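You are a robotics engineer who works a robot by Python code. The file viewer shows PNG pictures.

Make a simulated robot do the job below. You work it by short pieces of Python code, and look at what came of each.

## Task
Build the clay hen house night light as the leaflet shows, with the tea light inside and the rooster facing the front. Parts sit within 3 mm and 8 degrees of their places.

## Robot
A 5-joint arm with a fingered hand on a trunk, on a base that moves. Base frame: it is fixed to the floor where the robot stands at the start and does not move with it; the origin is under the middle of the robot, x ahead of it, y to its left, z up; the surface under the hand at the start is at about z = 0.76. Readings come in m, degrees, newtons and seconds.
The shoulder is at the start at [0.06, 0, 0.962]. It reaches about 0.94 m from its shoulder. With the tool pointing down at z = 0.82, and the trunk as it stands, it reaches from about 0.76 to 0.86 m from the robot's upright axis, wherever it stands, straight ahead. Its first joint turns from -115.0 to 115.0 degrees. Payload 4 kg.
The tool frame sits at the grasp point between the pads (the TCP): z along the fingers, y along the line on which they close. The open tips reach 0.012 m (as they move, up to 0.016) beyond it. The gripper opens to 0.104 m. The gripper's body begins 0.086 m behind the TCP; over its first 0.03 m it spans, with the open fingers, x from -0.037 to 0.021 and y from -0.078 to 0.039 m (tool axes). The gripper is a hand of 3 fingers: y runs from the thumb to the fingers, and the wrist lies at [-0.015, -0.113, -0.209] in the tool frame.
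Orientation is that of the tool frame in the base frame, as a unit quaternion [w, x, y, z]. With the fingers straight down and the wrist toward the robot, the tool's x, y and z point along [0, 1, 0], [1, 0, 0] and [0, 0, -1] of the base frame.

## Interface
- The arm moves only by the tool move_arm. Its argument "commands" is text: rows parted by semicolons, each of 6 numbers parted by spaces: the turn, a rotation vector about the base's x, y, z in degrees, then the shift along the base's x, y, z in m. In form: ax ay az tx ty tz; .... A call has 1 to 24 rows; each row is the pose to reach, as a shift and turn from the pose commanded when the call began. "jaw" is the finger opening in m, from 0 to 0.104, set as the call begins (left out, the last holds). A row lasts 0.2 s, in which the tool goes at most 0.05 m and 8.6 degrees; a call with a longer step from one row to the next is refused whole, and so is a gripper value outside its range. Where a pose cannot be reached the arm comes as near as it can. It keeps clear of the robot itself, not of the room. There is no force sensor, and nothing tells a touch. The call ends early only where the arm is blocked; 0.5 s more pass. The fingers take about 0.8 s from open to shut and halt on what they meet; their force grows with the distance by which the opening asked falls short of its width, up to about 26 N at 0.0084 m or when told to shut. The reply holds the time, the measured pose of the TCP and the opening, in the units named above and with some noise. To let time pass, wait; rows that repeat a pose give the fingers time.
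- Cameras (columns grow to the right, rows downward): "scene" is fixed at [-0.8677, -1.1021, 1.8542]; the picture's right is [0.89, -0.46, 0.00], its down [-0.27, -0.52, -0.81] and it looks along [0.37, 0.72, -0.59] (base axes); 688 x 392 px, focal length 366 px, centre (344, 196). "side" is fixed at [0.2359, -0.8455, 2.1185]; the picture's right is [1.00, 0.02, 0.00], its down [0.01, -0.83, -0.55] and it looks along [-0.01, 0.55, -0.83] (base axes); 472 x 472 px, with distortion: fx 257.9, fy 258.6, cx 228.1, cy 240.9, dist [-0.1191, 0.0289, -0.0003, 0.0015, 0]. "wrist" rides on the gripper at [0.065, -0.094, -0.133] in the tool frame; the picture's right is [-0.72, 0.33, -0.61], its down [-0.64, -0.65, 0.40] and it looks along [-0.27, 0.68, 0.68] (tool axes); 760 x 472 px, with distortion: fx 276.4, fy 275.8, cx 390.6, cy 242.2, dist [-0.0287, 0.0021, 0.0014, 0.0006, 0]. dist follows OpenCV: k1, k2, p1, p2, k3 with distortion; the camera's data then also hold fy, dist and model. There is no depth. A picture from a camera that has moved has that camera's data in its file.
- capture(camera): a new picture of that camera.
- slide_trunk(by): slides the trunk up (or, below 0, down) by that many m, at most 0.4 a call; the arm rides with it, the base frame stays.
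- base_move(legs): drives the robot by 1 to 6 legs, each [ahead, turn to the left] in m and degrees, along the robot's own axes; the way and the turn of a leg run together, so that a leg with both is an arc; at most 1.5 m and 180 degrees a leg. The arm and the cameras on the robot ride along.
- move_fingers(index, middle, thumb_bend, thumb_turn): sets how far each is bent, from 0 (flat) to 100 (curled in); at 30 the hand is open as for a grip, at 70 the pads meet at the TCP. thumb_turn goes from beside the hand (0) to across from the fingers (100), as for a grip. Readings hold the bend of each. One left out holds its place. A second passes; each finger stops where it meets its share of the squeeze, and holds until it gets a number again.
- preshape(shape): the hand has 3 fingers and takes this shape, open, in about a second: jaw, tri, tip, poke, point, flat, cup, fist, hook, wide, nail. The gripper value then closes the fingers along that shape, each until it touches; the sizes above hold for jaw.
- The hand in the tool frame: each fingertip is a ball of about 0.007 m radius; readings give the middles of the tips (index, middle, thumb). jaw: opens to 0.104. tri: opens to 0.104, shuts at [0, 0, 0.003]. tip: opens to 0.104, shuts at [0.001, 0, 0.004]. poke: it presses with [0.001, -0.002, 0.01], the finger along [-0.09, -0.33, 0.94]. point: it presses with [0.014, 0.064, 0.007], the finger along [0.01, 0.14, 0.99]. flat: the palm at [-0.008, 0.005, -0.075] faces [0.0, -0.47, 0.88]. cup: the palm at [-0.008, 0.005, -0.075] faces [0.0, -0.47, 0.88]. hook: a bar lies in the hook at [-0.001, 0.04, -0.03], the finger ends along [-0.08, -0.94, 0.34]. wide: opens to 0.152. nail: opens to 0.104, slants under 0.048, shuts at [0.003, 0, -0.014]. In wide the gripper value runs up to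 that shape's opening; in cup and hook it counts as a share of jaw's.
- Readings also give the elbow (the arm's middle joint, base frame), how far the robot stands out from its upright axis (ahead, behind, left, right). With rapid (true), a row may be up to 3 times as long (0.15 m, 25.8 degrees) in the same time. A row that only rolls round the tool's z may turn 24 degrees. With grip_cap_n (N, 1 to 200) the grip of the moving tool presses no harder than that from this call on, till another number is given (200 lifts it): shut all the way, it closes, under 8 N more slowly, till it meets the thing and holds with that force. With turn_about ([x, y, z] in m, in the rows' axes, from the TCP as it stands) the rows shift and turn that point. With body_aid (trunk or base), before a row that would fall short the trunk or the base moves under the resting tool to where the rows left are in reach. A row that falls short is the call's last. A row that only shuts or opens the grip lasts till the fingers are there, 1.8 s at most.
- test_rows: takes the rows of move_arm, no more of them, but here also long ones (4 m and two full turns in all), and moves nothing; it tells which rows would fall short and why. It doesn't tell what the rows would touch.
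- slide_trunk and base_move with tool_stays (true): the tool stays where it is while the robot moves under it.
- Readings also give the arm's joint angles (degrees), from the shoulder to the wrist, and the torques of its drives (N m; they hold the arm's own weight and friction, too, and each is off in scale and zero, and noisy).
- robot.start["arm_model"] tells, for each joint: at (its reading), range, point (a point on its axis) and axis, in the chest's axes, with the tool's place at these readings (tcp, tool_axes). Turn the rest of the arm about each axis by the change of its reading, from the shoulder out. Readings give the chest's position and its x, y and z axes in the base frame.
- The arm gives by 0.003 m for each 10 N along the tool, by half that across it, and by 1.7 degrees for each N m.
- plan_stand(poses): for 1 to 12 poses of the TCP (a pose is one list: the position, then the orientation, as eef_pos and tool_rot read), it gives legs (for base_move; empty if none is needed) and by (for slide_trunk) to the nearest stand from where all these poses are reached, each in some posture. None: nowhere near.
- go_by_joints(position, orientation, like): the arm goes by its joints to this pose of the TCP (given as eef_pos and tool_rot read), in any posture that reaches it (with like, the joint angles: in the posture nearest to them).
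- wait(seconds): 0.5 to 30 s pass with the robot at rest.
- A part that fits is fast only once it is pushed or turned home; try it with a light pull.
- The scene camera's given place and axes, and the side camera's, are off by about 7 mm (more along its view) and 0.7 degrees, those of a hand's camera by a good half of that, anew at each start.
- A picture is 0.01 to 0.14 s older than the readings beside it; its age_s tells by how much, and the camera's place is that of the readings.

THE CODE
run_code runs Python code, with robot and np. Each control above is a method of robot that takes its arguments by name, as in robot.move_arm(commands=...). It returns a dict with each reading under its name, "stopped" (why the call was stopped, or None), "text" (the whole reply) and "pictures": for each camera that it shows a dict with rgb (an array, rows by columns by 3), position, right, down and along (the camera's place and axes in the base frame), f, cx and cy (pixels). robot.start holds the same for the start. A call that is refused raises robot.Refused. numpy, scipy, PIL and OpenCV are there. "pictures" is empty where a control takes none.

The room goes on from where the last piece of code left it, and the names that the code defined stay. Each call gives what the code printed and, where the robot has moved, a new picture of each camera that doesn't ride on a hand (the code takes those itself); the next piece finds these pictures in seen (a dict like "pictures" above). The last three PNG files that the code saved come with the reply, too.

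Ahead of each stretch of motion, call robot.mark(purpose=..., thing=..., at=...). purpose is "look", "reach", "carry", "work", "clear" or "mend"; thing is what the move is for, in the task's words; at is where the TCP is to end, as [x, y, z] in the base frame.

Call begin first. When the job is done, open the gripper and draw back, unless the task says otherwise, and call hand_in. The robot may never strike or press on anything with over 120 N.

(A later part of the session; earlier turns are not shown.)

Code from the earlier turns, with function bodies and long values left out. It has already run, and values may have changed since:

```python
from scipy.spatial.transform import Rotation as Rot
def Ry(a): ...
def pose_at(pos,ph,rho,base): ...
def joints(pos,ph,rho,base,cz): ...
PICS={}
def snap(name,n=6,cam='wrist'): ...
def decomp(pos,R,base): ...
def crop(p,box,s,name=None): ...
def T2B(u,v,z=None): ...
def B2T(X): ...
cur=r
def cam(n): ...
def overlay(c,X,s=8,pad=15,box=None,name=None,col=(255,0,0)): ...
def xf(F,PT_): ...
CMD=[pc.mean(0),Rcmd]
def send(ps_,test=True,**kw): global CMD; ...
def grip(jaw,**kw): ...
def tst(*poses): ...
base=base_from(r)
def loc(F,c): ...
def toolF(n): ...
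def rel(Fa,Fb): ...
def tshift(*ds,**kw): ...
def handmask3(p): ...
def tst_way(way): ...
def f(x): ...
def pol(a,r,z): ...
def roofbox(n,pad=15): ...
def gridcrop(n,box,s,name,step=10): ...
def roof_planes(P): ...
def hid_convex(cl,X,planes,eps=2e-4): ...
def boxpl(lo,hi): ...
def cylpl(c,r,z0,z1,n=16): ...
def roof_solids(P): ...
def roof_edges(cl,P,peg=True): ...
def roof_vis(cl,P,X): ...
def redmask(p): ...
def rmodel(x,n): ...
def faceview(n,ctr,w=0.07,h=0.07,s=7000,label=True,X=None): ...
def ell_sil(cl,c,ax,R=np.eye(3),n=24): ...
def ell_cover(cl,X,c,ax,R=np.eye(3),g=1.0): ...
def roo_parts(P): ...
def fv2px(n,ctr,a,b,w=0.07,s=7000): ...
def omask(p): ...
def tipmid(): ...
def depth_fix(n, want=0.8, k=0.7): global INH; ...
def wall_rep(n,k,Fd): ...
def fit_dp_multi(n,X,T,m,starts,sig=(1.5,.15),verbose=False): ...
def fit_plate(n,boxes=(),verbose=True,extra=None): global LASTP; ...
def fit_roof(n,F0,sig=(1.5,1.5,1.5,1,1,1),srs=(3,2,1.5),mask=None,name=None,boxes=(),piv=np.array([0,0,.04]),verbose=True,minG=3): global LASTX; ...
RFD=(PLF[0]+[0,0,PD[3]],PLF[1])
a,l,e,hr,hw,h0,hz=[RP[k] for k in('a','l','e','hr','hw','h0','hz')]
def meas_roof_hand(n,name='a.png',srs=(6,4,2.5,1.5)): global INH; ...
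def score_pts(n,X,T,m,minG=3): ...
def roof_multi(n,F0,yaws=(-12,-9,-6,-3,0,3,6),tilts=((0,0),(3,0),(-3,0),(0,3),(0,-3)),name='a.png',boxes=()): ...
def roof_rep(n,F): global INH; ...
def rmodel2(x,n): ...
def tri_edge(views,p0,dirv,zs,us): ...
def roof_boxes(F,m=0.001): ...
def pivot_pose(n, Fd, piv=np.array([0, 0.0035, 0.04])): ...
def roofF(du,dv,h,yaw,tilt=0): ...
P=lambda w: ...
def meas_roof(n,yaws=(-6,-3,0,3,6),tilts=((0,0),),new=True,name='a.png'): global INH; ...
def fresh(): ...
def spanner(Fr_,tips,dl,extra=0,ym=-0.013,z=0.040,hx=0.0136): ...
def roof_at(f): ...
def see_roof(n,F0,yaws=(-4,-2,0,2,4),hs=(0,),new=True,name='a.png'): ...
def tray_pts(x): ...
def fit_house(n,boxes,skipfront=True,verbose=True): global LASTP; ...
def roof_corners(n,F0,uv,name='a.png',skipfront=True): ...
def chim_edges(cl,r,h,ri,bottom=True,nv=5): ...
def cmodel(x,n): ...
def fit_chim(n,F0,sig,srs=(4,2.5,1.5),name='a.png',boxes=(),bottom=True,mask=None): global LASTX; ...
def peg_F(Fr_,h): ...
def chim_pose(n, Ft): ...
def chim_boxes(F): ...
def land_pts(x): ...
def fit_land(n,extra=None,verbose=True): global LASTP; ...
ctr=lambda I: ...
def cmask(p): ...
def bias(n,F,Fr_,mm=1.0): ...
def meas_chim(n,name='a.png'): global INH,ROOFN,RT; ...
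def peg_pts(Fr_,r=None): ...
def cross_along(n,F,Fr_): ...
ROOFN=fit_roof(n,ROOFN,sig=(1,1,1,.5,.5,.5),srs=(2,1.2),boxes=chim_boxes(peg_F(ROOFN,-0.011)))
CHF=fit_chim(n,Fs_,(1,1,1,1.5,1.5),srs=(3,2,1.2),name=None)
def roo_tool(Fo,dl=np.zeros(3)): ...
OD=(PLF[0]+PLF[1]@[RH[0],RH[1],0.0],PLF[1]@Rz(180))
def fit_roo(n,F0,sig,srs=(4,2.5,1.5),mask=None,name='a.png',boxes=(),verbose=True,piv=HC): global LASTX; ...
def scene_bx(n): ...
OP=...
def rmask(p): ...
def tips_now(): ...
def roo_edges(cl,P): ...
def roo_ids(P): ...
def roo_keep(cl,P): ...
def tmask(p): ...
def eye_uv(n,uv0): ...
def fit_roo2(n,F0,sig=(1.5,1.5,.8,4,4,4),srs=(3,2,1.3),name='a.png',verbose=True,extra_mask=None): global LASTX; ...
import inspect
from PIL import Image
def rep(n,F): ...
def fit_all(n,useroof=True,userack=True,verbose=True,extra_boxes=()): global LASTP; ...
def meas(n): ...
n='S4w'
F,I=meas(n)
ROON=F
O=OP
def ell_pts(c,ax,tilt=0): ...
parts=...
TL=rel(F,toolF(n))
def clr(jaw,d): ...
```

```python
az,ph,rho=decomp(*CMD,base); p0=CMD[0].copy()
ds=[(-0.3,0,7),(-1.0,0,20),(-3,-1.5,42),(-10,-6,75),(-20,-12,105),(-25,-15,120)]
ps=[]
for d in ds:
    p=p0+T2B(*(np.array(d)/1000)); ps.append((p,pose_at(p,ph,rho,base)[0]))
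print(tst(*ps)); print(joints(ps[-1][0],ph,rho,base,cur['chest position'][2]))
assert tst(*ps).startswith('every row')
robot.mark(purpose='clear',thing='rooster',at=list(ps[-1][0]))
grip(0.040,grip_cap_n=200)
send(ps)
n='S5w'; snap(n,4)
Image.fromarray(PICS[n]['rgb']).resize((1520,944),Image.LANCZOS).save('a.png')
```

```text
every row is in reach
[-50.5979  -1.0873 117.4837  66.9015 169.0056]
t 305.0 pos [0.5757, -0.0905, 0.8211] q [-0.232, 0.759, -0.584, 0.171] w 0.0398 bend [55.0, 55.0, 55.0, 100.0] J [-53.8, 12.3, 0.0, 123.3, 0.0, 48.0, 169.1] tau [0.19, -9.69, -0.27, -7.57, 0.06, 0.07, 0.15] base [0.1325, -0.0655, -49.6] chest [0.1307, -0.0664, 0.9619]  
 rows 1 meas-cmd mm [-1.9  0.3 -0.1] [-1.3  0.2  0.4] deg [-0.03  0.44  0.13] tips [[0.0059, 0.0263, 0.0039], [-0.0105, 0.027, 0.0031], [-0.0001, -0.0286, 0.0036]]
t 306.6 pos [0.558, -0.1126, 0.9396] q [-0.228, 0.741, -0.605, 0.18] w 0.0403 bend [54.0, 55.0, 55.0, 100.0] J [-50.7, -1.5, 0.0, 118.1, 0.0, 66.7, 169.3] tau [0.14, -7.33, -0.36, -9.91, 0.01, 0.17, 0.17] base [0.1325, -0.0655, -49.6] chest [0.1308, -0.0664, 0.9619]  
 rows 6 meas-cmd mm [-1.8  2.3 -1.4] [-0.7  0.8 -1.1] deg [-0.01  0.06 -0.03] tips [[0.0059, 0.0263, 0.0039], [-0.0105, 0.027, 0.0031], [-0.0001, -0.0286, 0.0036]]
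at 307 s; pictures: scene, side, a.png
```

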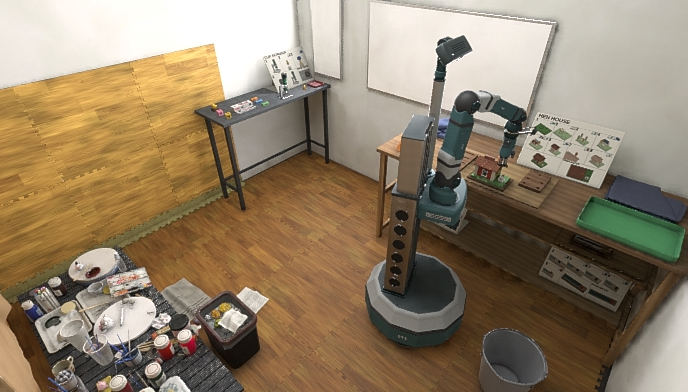

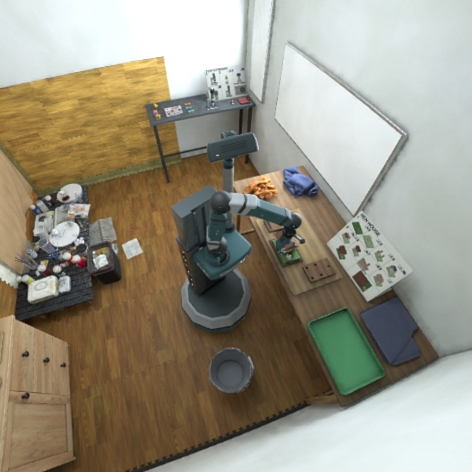

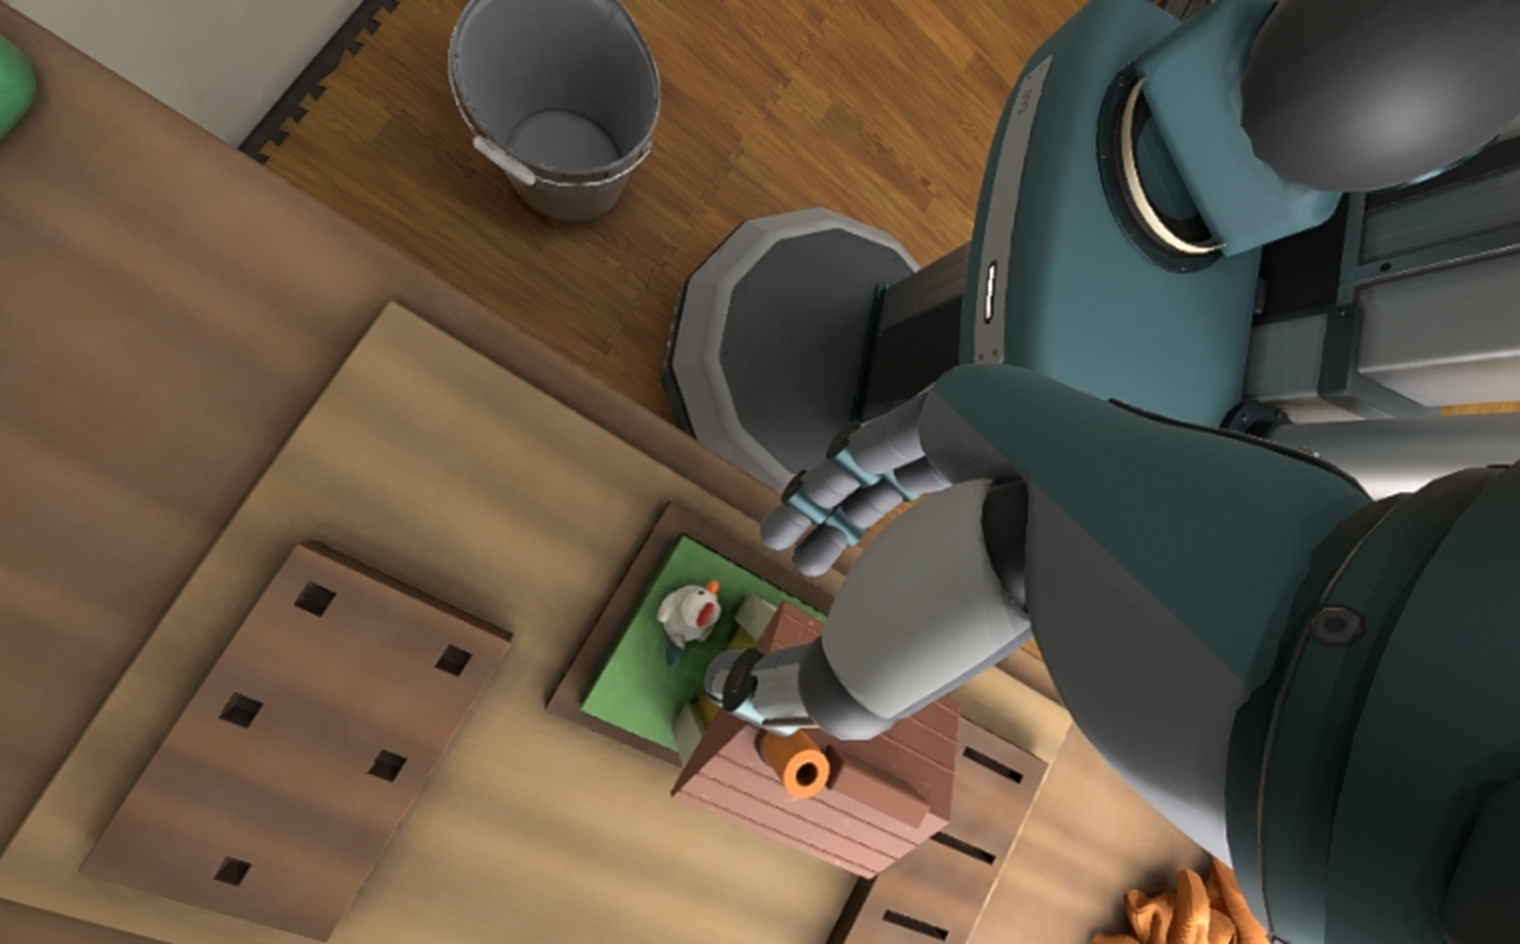

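```python
n='S5w'
fit_all(n)
c=cam(n)
m=handmask3(PICS[n])
try:
    F=fit_roo2(n,(OD[0]+[0,0,.001],OD[1]),sig=(1.5,1.5,1.0,4,4,4),name=None); rep(n,F)
except Exception as e: print('roo',e); F=ROON
Xr=xf(F,roo_edges(loc(F,c),OP))[0]
Fr=fit_roof(n,ROOFN,sig=(1.5,1.5,1.0,1,1,1)); Xf=LASTX.copy()
print('roof',(B2T(Fr[0]-RFD[0])*1000).round(1),Rot.from_matrix(RFD[1].T@Fr[1]).as_rotvec(degrees=True).round(1))
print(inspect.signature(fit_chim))
try:
    Fc=fit_chim(n,CHF); print('chim',(B2T(Fc[0]-CHF[0])*1000).round(1),Rot.from_matrix(CHF[1].T@Fc[1]).as_rotvec(degrees=True).round(1))
except Exception as e: print('chim',e)
overlay(c,np.vstack([Xr,Xf]),name='a.png',box=(265,245,490,450),s=5,col=(0,255,255))
s0=robot.start['pictures']
for k,nm in(('scene','b.png'),('side','c.png')):
    p=snap('Z'+k,4,k)
    Image.fromarray(np.hstack([s0[k]['rgb'],p['rgb']])).resize((int(p['rgb'].shape[1]*2*1.5),int(p['rgb'].shape[0]*1.5)),Image.LANCZOS).save(nm)
```

```text
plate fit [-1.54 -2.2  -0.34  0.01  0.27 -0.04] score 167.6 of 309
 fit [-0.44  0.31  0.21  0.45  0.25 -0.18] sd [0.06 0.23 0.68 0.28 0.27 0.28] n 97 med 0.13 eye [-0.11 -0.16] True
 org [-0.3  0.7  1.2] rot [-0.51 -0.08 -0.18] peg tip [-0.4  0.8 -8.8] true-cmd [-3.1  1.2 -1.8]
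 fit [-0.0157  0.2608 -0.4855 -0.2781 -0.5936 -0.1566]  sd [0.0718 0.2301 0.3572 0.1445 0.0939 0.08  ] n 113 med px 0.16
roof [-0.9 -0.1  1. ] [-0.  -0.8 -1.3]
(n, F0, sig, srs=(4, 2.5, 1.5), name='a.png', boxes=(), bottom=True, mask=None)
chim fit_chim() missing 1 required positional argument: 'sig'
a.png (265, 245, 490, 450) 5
at 307 s; pictures: a.png, c.png
```

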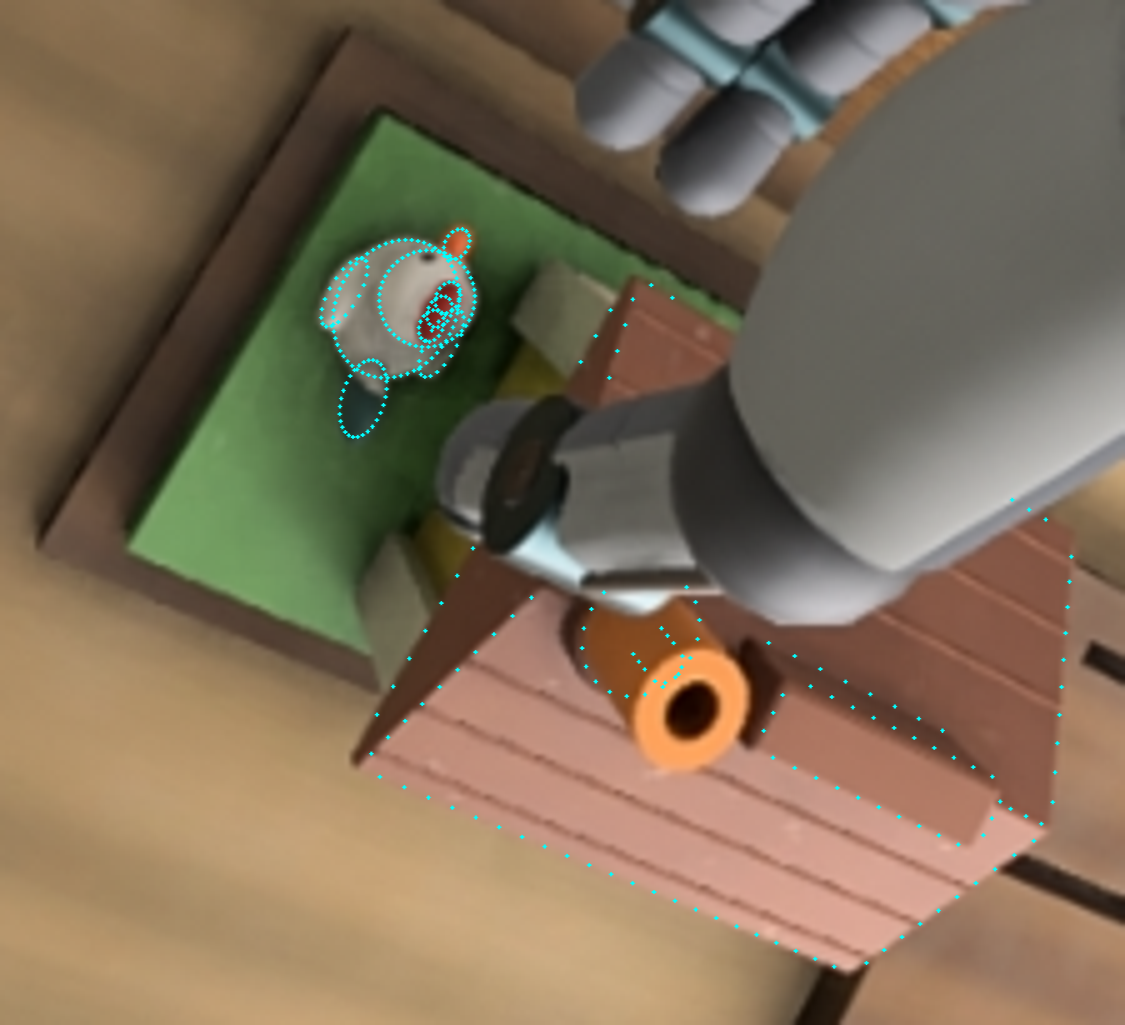

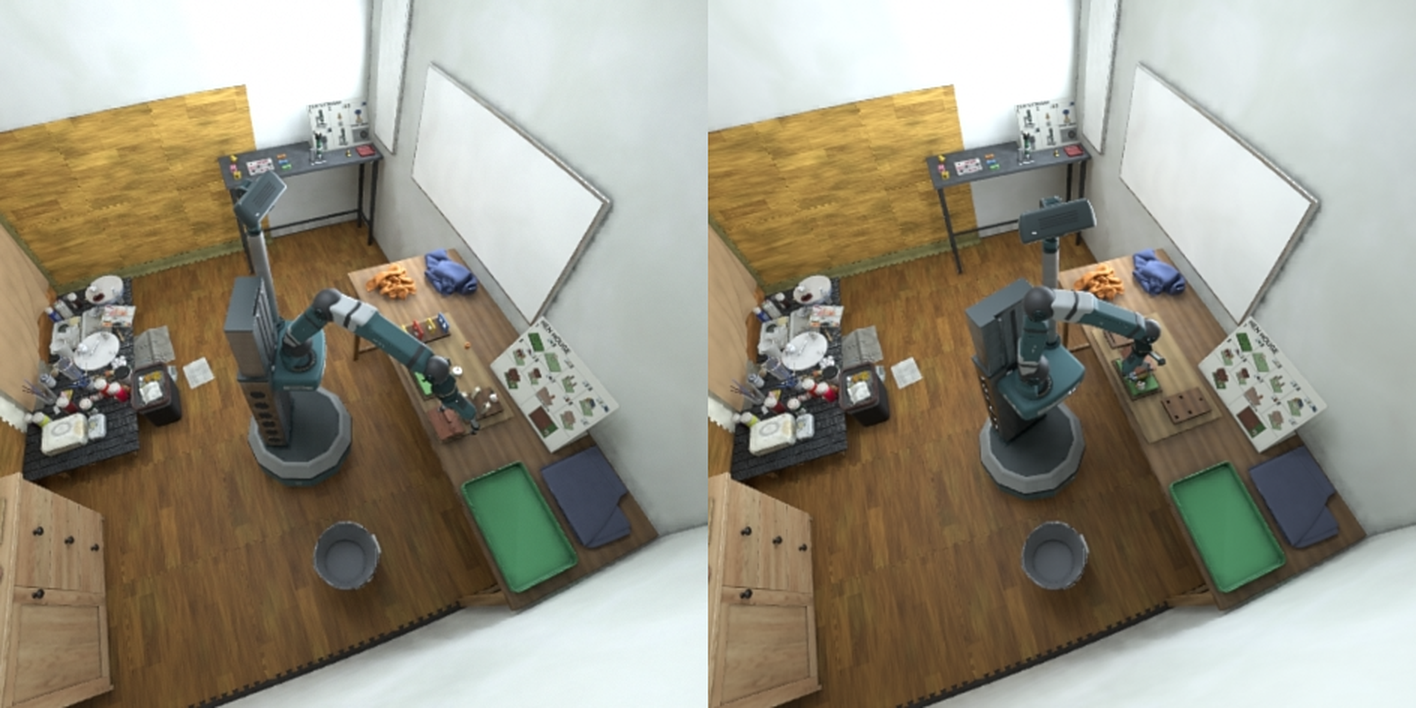

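```python
Fc=fit_chim(n,CHF,(1.5,1.5,1.0,1,1,.01),name=None,bottom=False)
print('chim vs seated',(B2T(Fc[0]-CHF[0])*1000).round(1),Rot.from_matrix(CHF[1].T@Fc[1]).as_rotvec(degrees=True).round(1))
a=crop(PICS['Zscene'],(455,105,640,205),8); a.save('a.png')
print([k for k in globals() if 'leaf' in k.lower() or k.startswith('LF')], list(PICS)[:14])
crop(PICS['R5w'],(0,0,460,420),3,'b.png')
print(cur['text'])
```

```text
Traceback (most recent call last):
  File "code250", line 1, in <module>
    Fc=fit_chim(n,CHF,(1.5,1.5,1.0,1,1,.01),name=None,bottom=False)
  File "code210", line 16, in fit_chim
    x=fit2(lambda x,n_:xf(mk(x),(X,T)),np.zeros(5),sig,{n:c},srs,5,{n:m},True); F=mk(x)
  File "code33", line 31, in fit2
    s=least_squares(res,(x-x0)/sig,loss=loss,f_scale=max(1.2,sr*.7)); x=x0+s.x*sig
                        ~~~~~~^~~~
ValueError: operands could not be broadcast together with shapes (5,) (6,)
at 307 s; pictures: none, as the robot has not moved
```

```python
Fc=fit_chim(n,CHF,(1.5,1.5,1.0,1,1),name=None,bottom=False)
print('chim vs seated',(B2T(Fc[0]-CHF[0])*1000).round(1),Rot.from_matrix(CHF[1].T@Fc[1]).as_rotvec(degrees=True).round(1))
a=crop(PICS['Zscene'],(455,105,640,205),8); a.save('a.png')
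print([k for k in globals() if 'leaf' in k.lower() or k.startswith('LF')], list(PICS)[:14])
crop(PICS['R5w'],(0,0,460,420),3,'b.png')
print(cur['text'])
```

```text
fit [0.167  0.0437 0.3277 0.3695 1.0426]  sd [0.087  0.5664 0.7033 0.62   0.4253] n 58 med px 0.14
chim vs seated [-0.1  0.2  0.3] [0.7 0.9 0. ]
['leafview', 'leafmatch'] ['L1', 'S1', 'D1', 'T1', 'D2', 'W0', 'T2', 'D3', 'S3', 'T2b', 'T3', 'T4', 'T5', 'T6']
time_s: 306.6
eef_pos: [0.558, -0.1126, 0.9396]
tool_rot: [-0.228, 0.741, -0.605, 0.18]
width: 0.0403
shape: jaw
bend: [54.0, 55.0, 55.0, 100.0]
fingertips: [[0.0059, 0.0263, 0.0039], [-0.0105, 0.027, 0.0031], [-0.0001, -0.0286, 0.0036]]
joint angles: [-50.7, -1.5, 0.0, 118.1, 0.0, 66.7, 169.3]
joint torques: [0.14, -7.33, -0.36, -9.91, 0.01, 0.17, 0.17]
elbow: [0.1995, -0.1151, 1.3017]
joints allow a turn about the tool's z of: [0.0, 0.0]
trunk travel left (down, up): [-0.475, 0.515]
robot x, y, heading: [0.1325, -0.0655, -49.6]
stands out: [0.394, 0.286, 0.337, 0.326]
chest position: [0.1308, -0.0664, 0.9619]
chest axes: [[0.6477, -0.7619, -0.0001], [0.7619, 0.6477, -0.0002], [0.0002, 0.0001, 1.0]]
at 307 s; pictures: a.png, b.png
```

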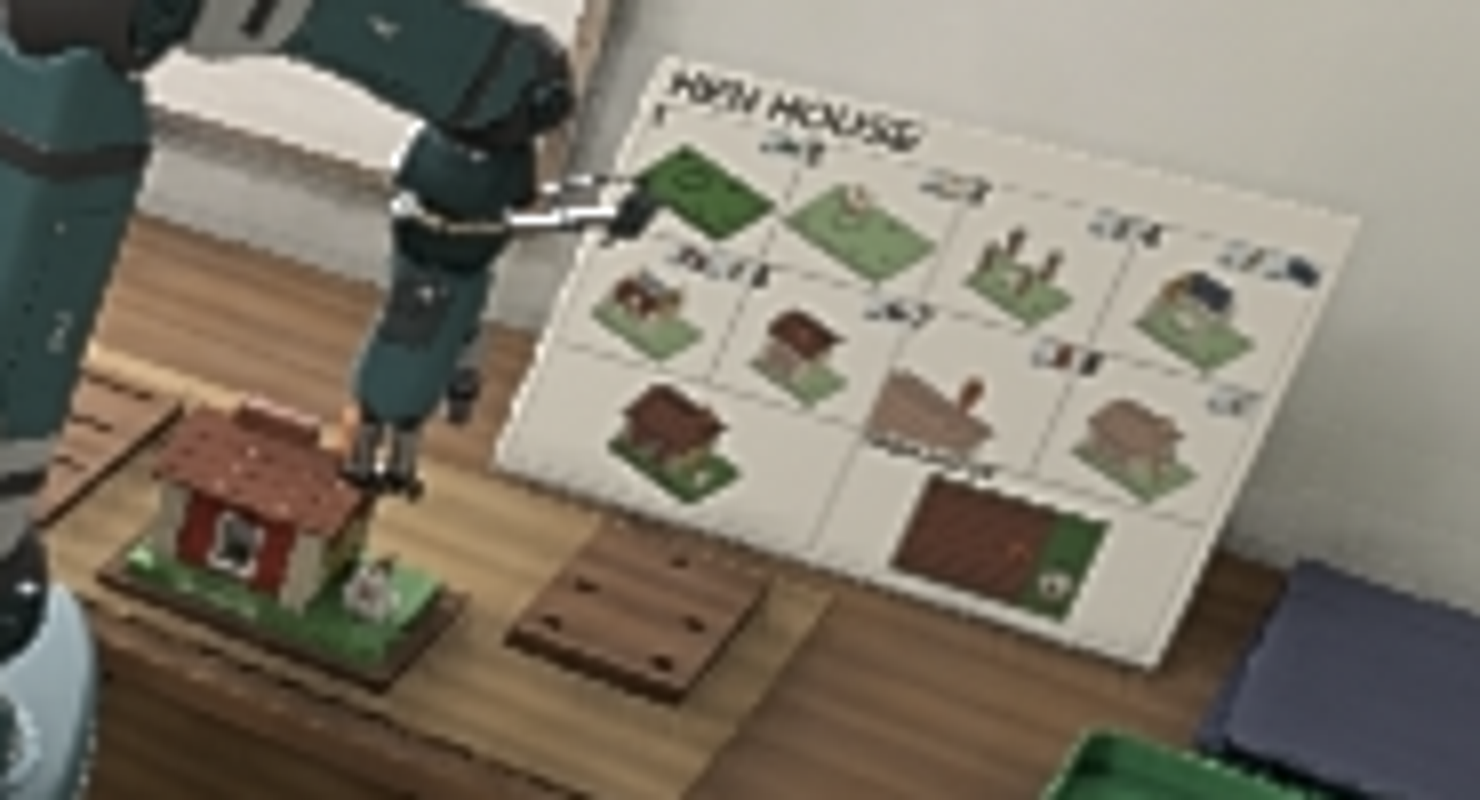

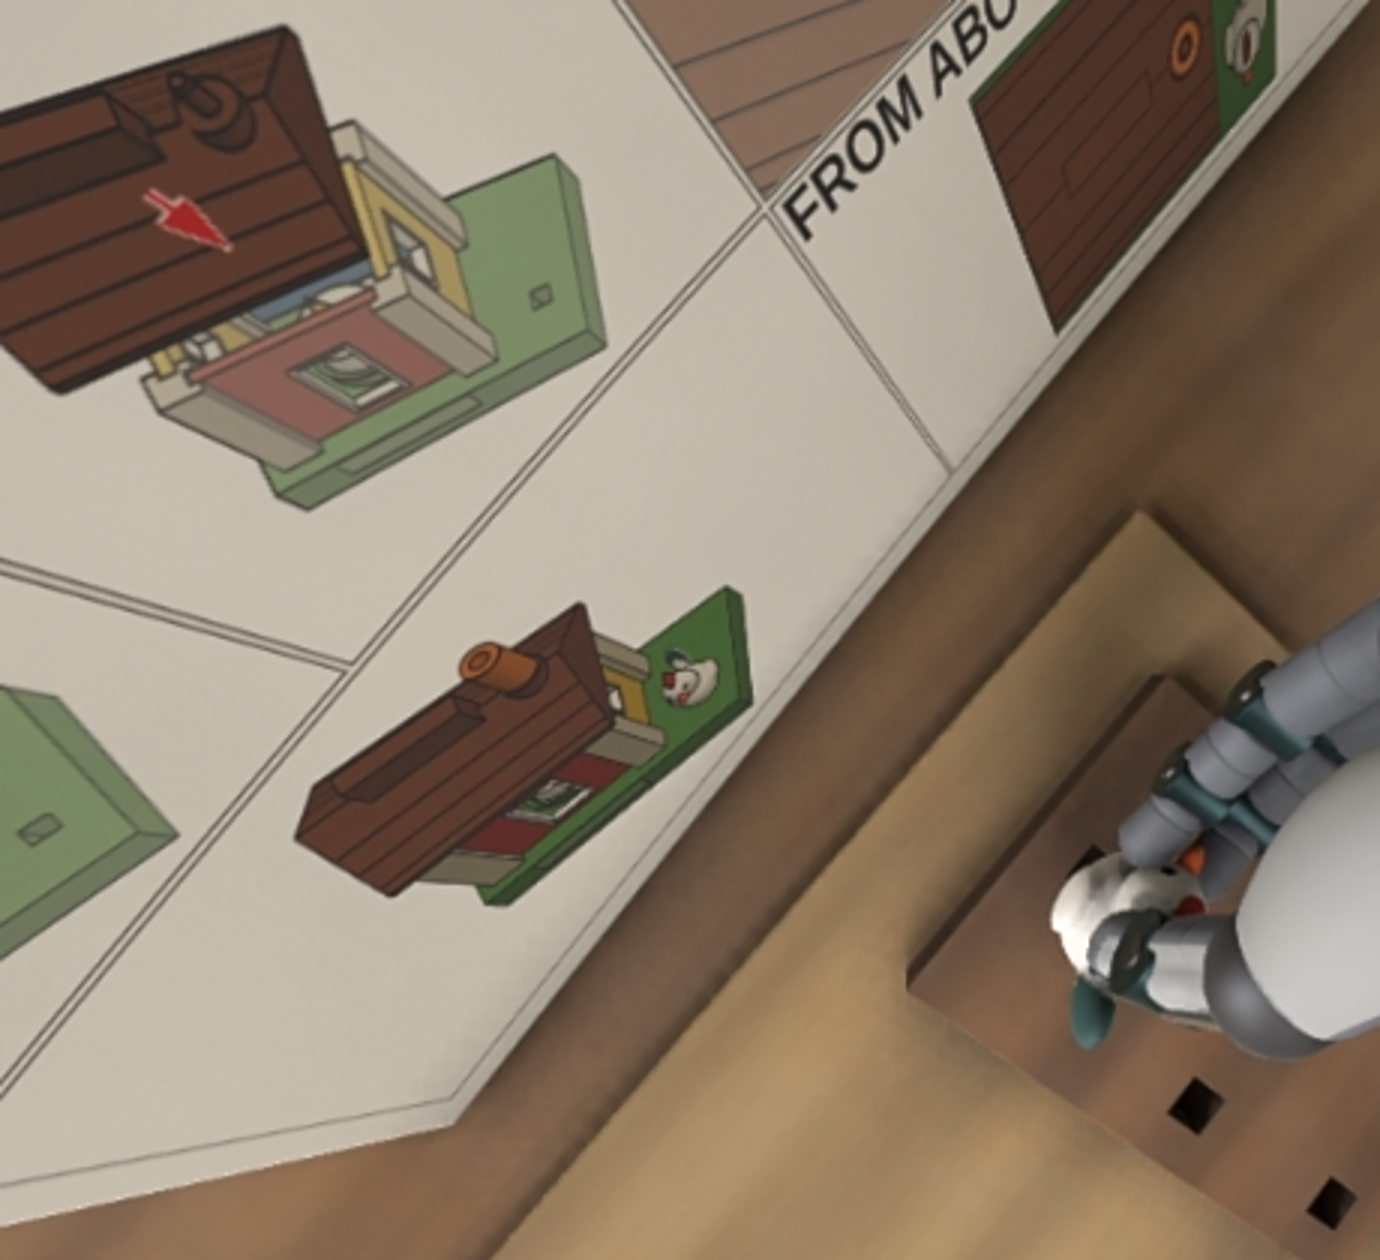

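Request:
hand_in()

```text
Handed in.
```

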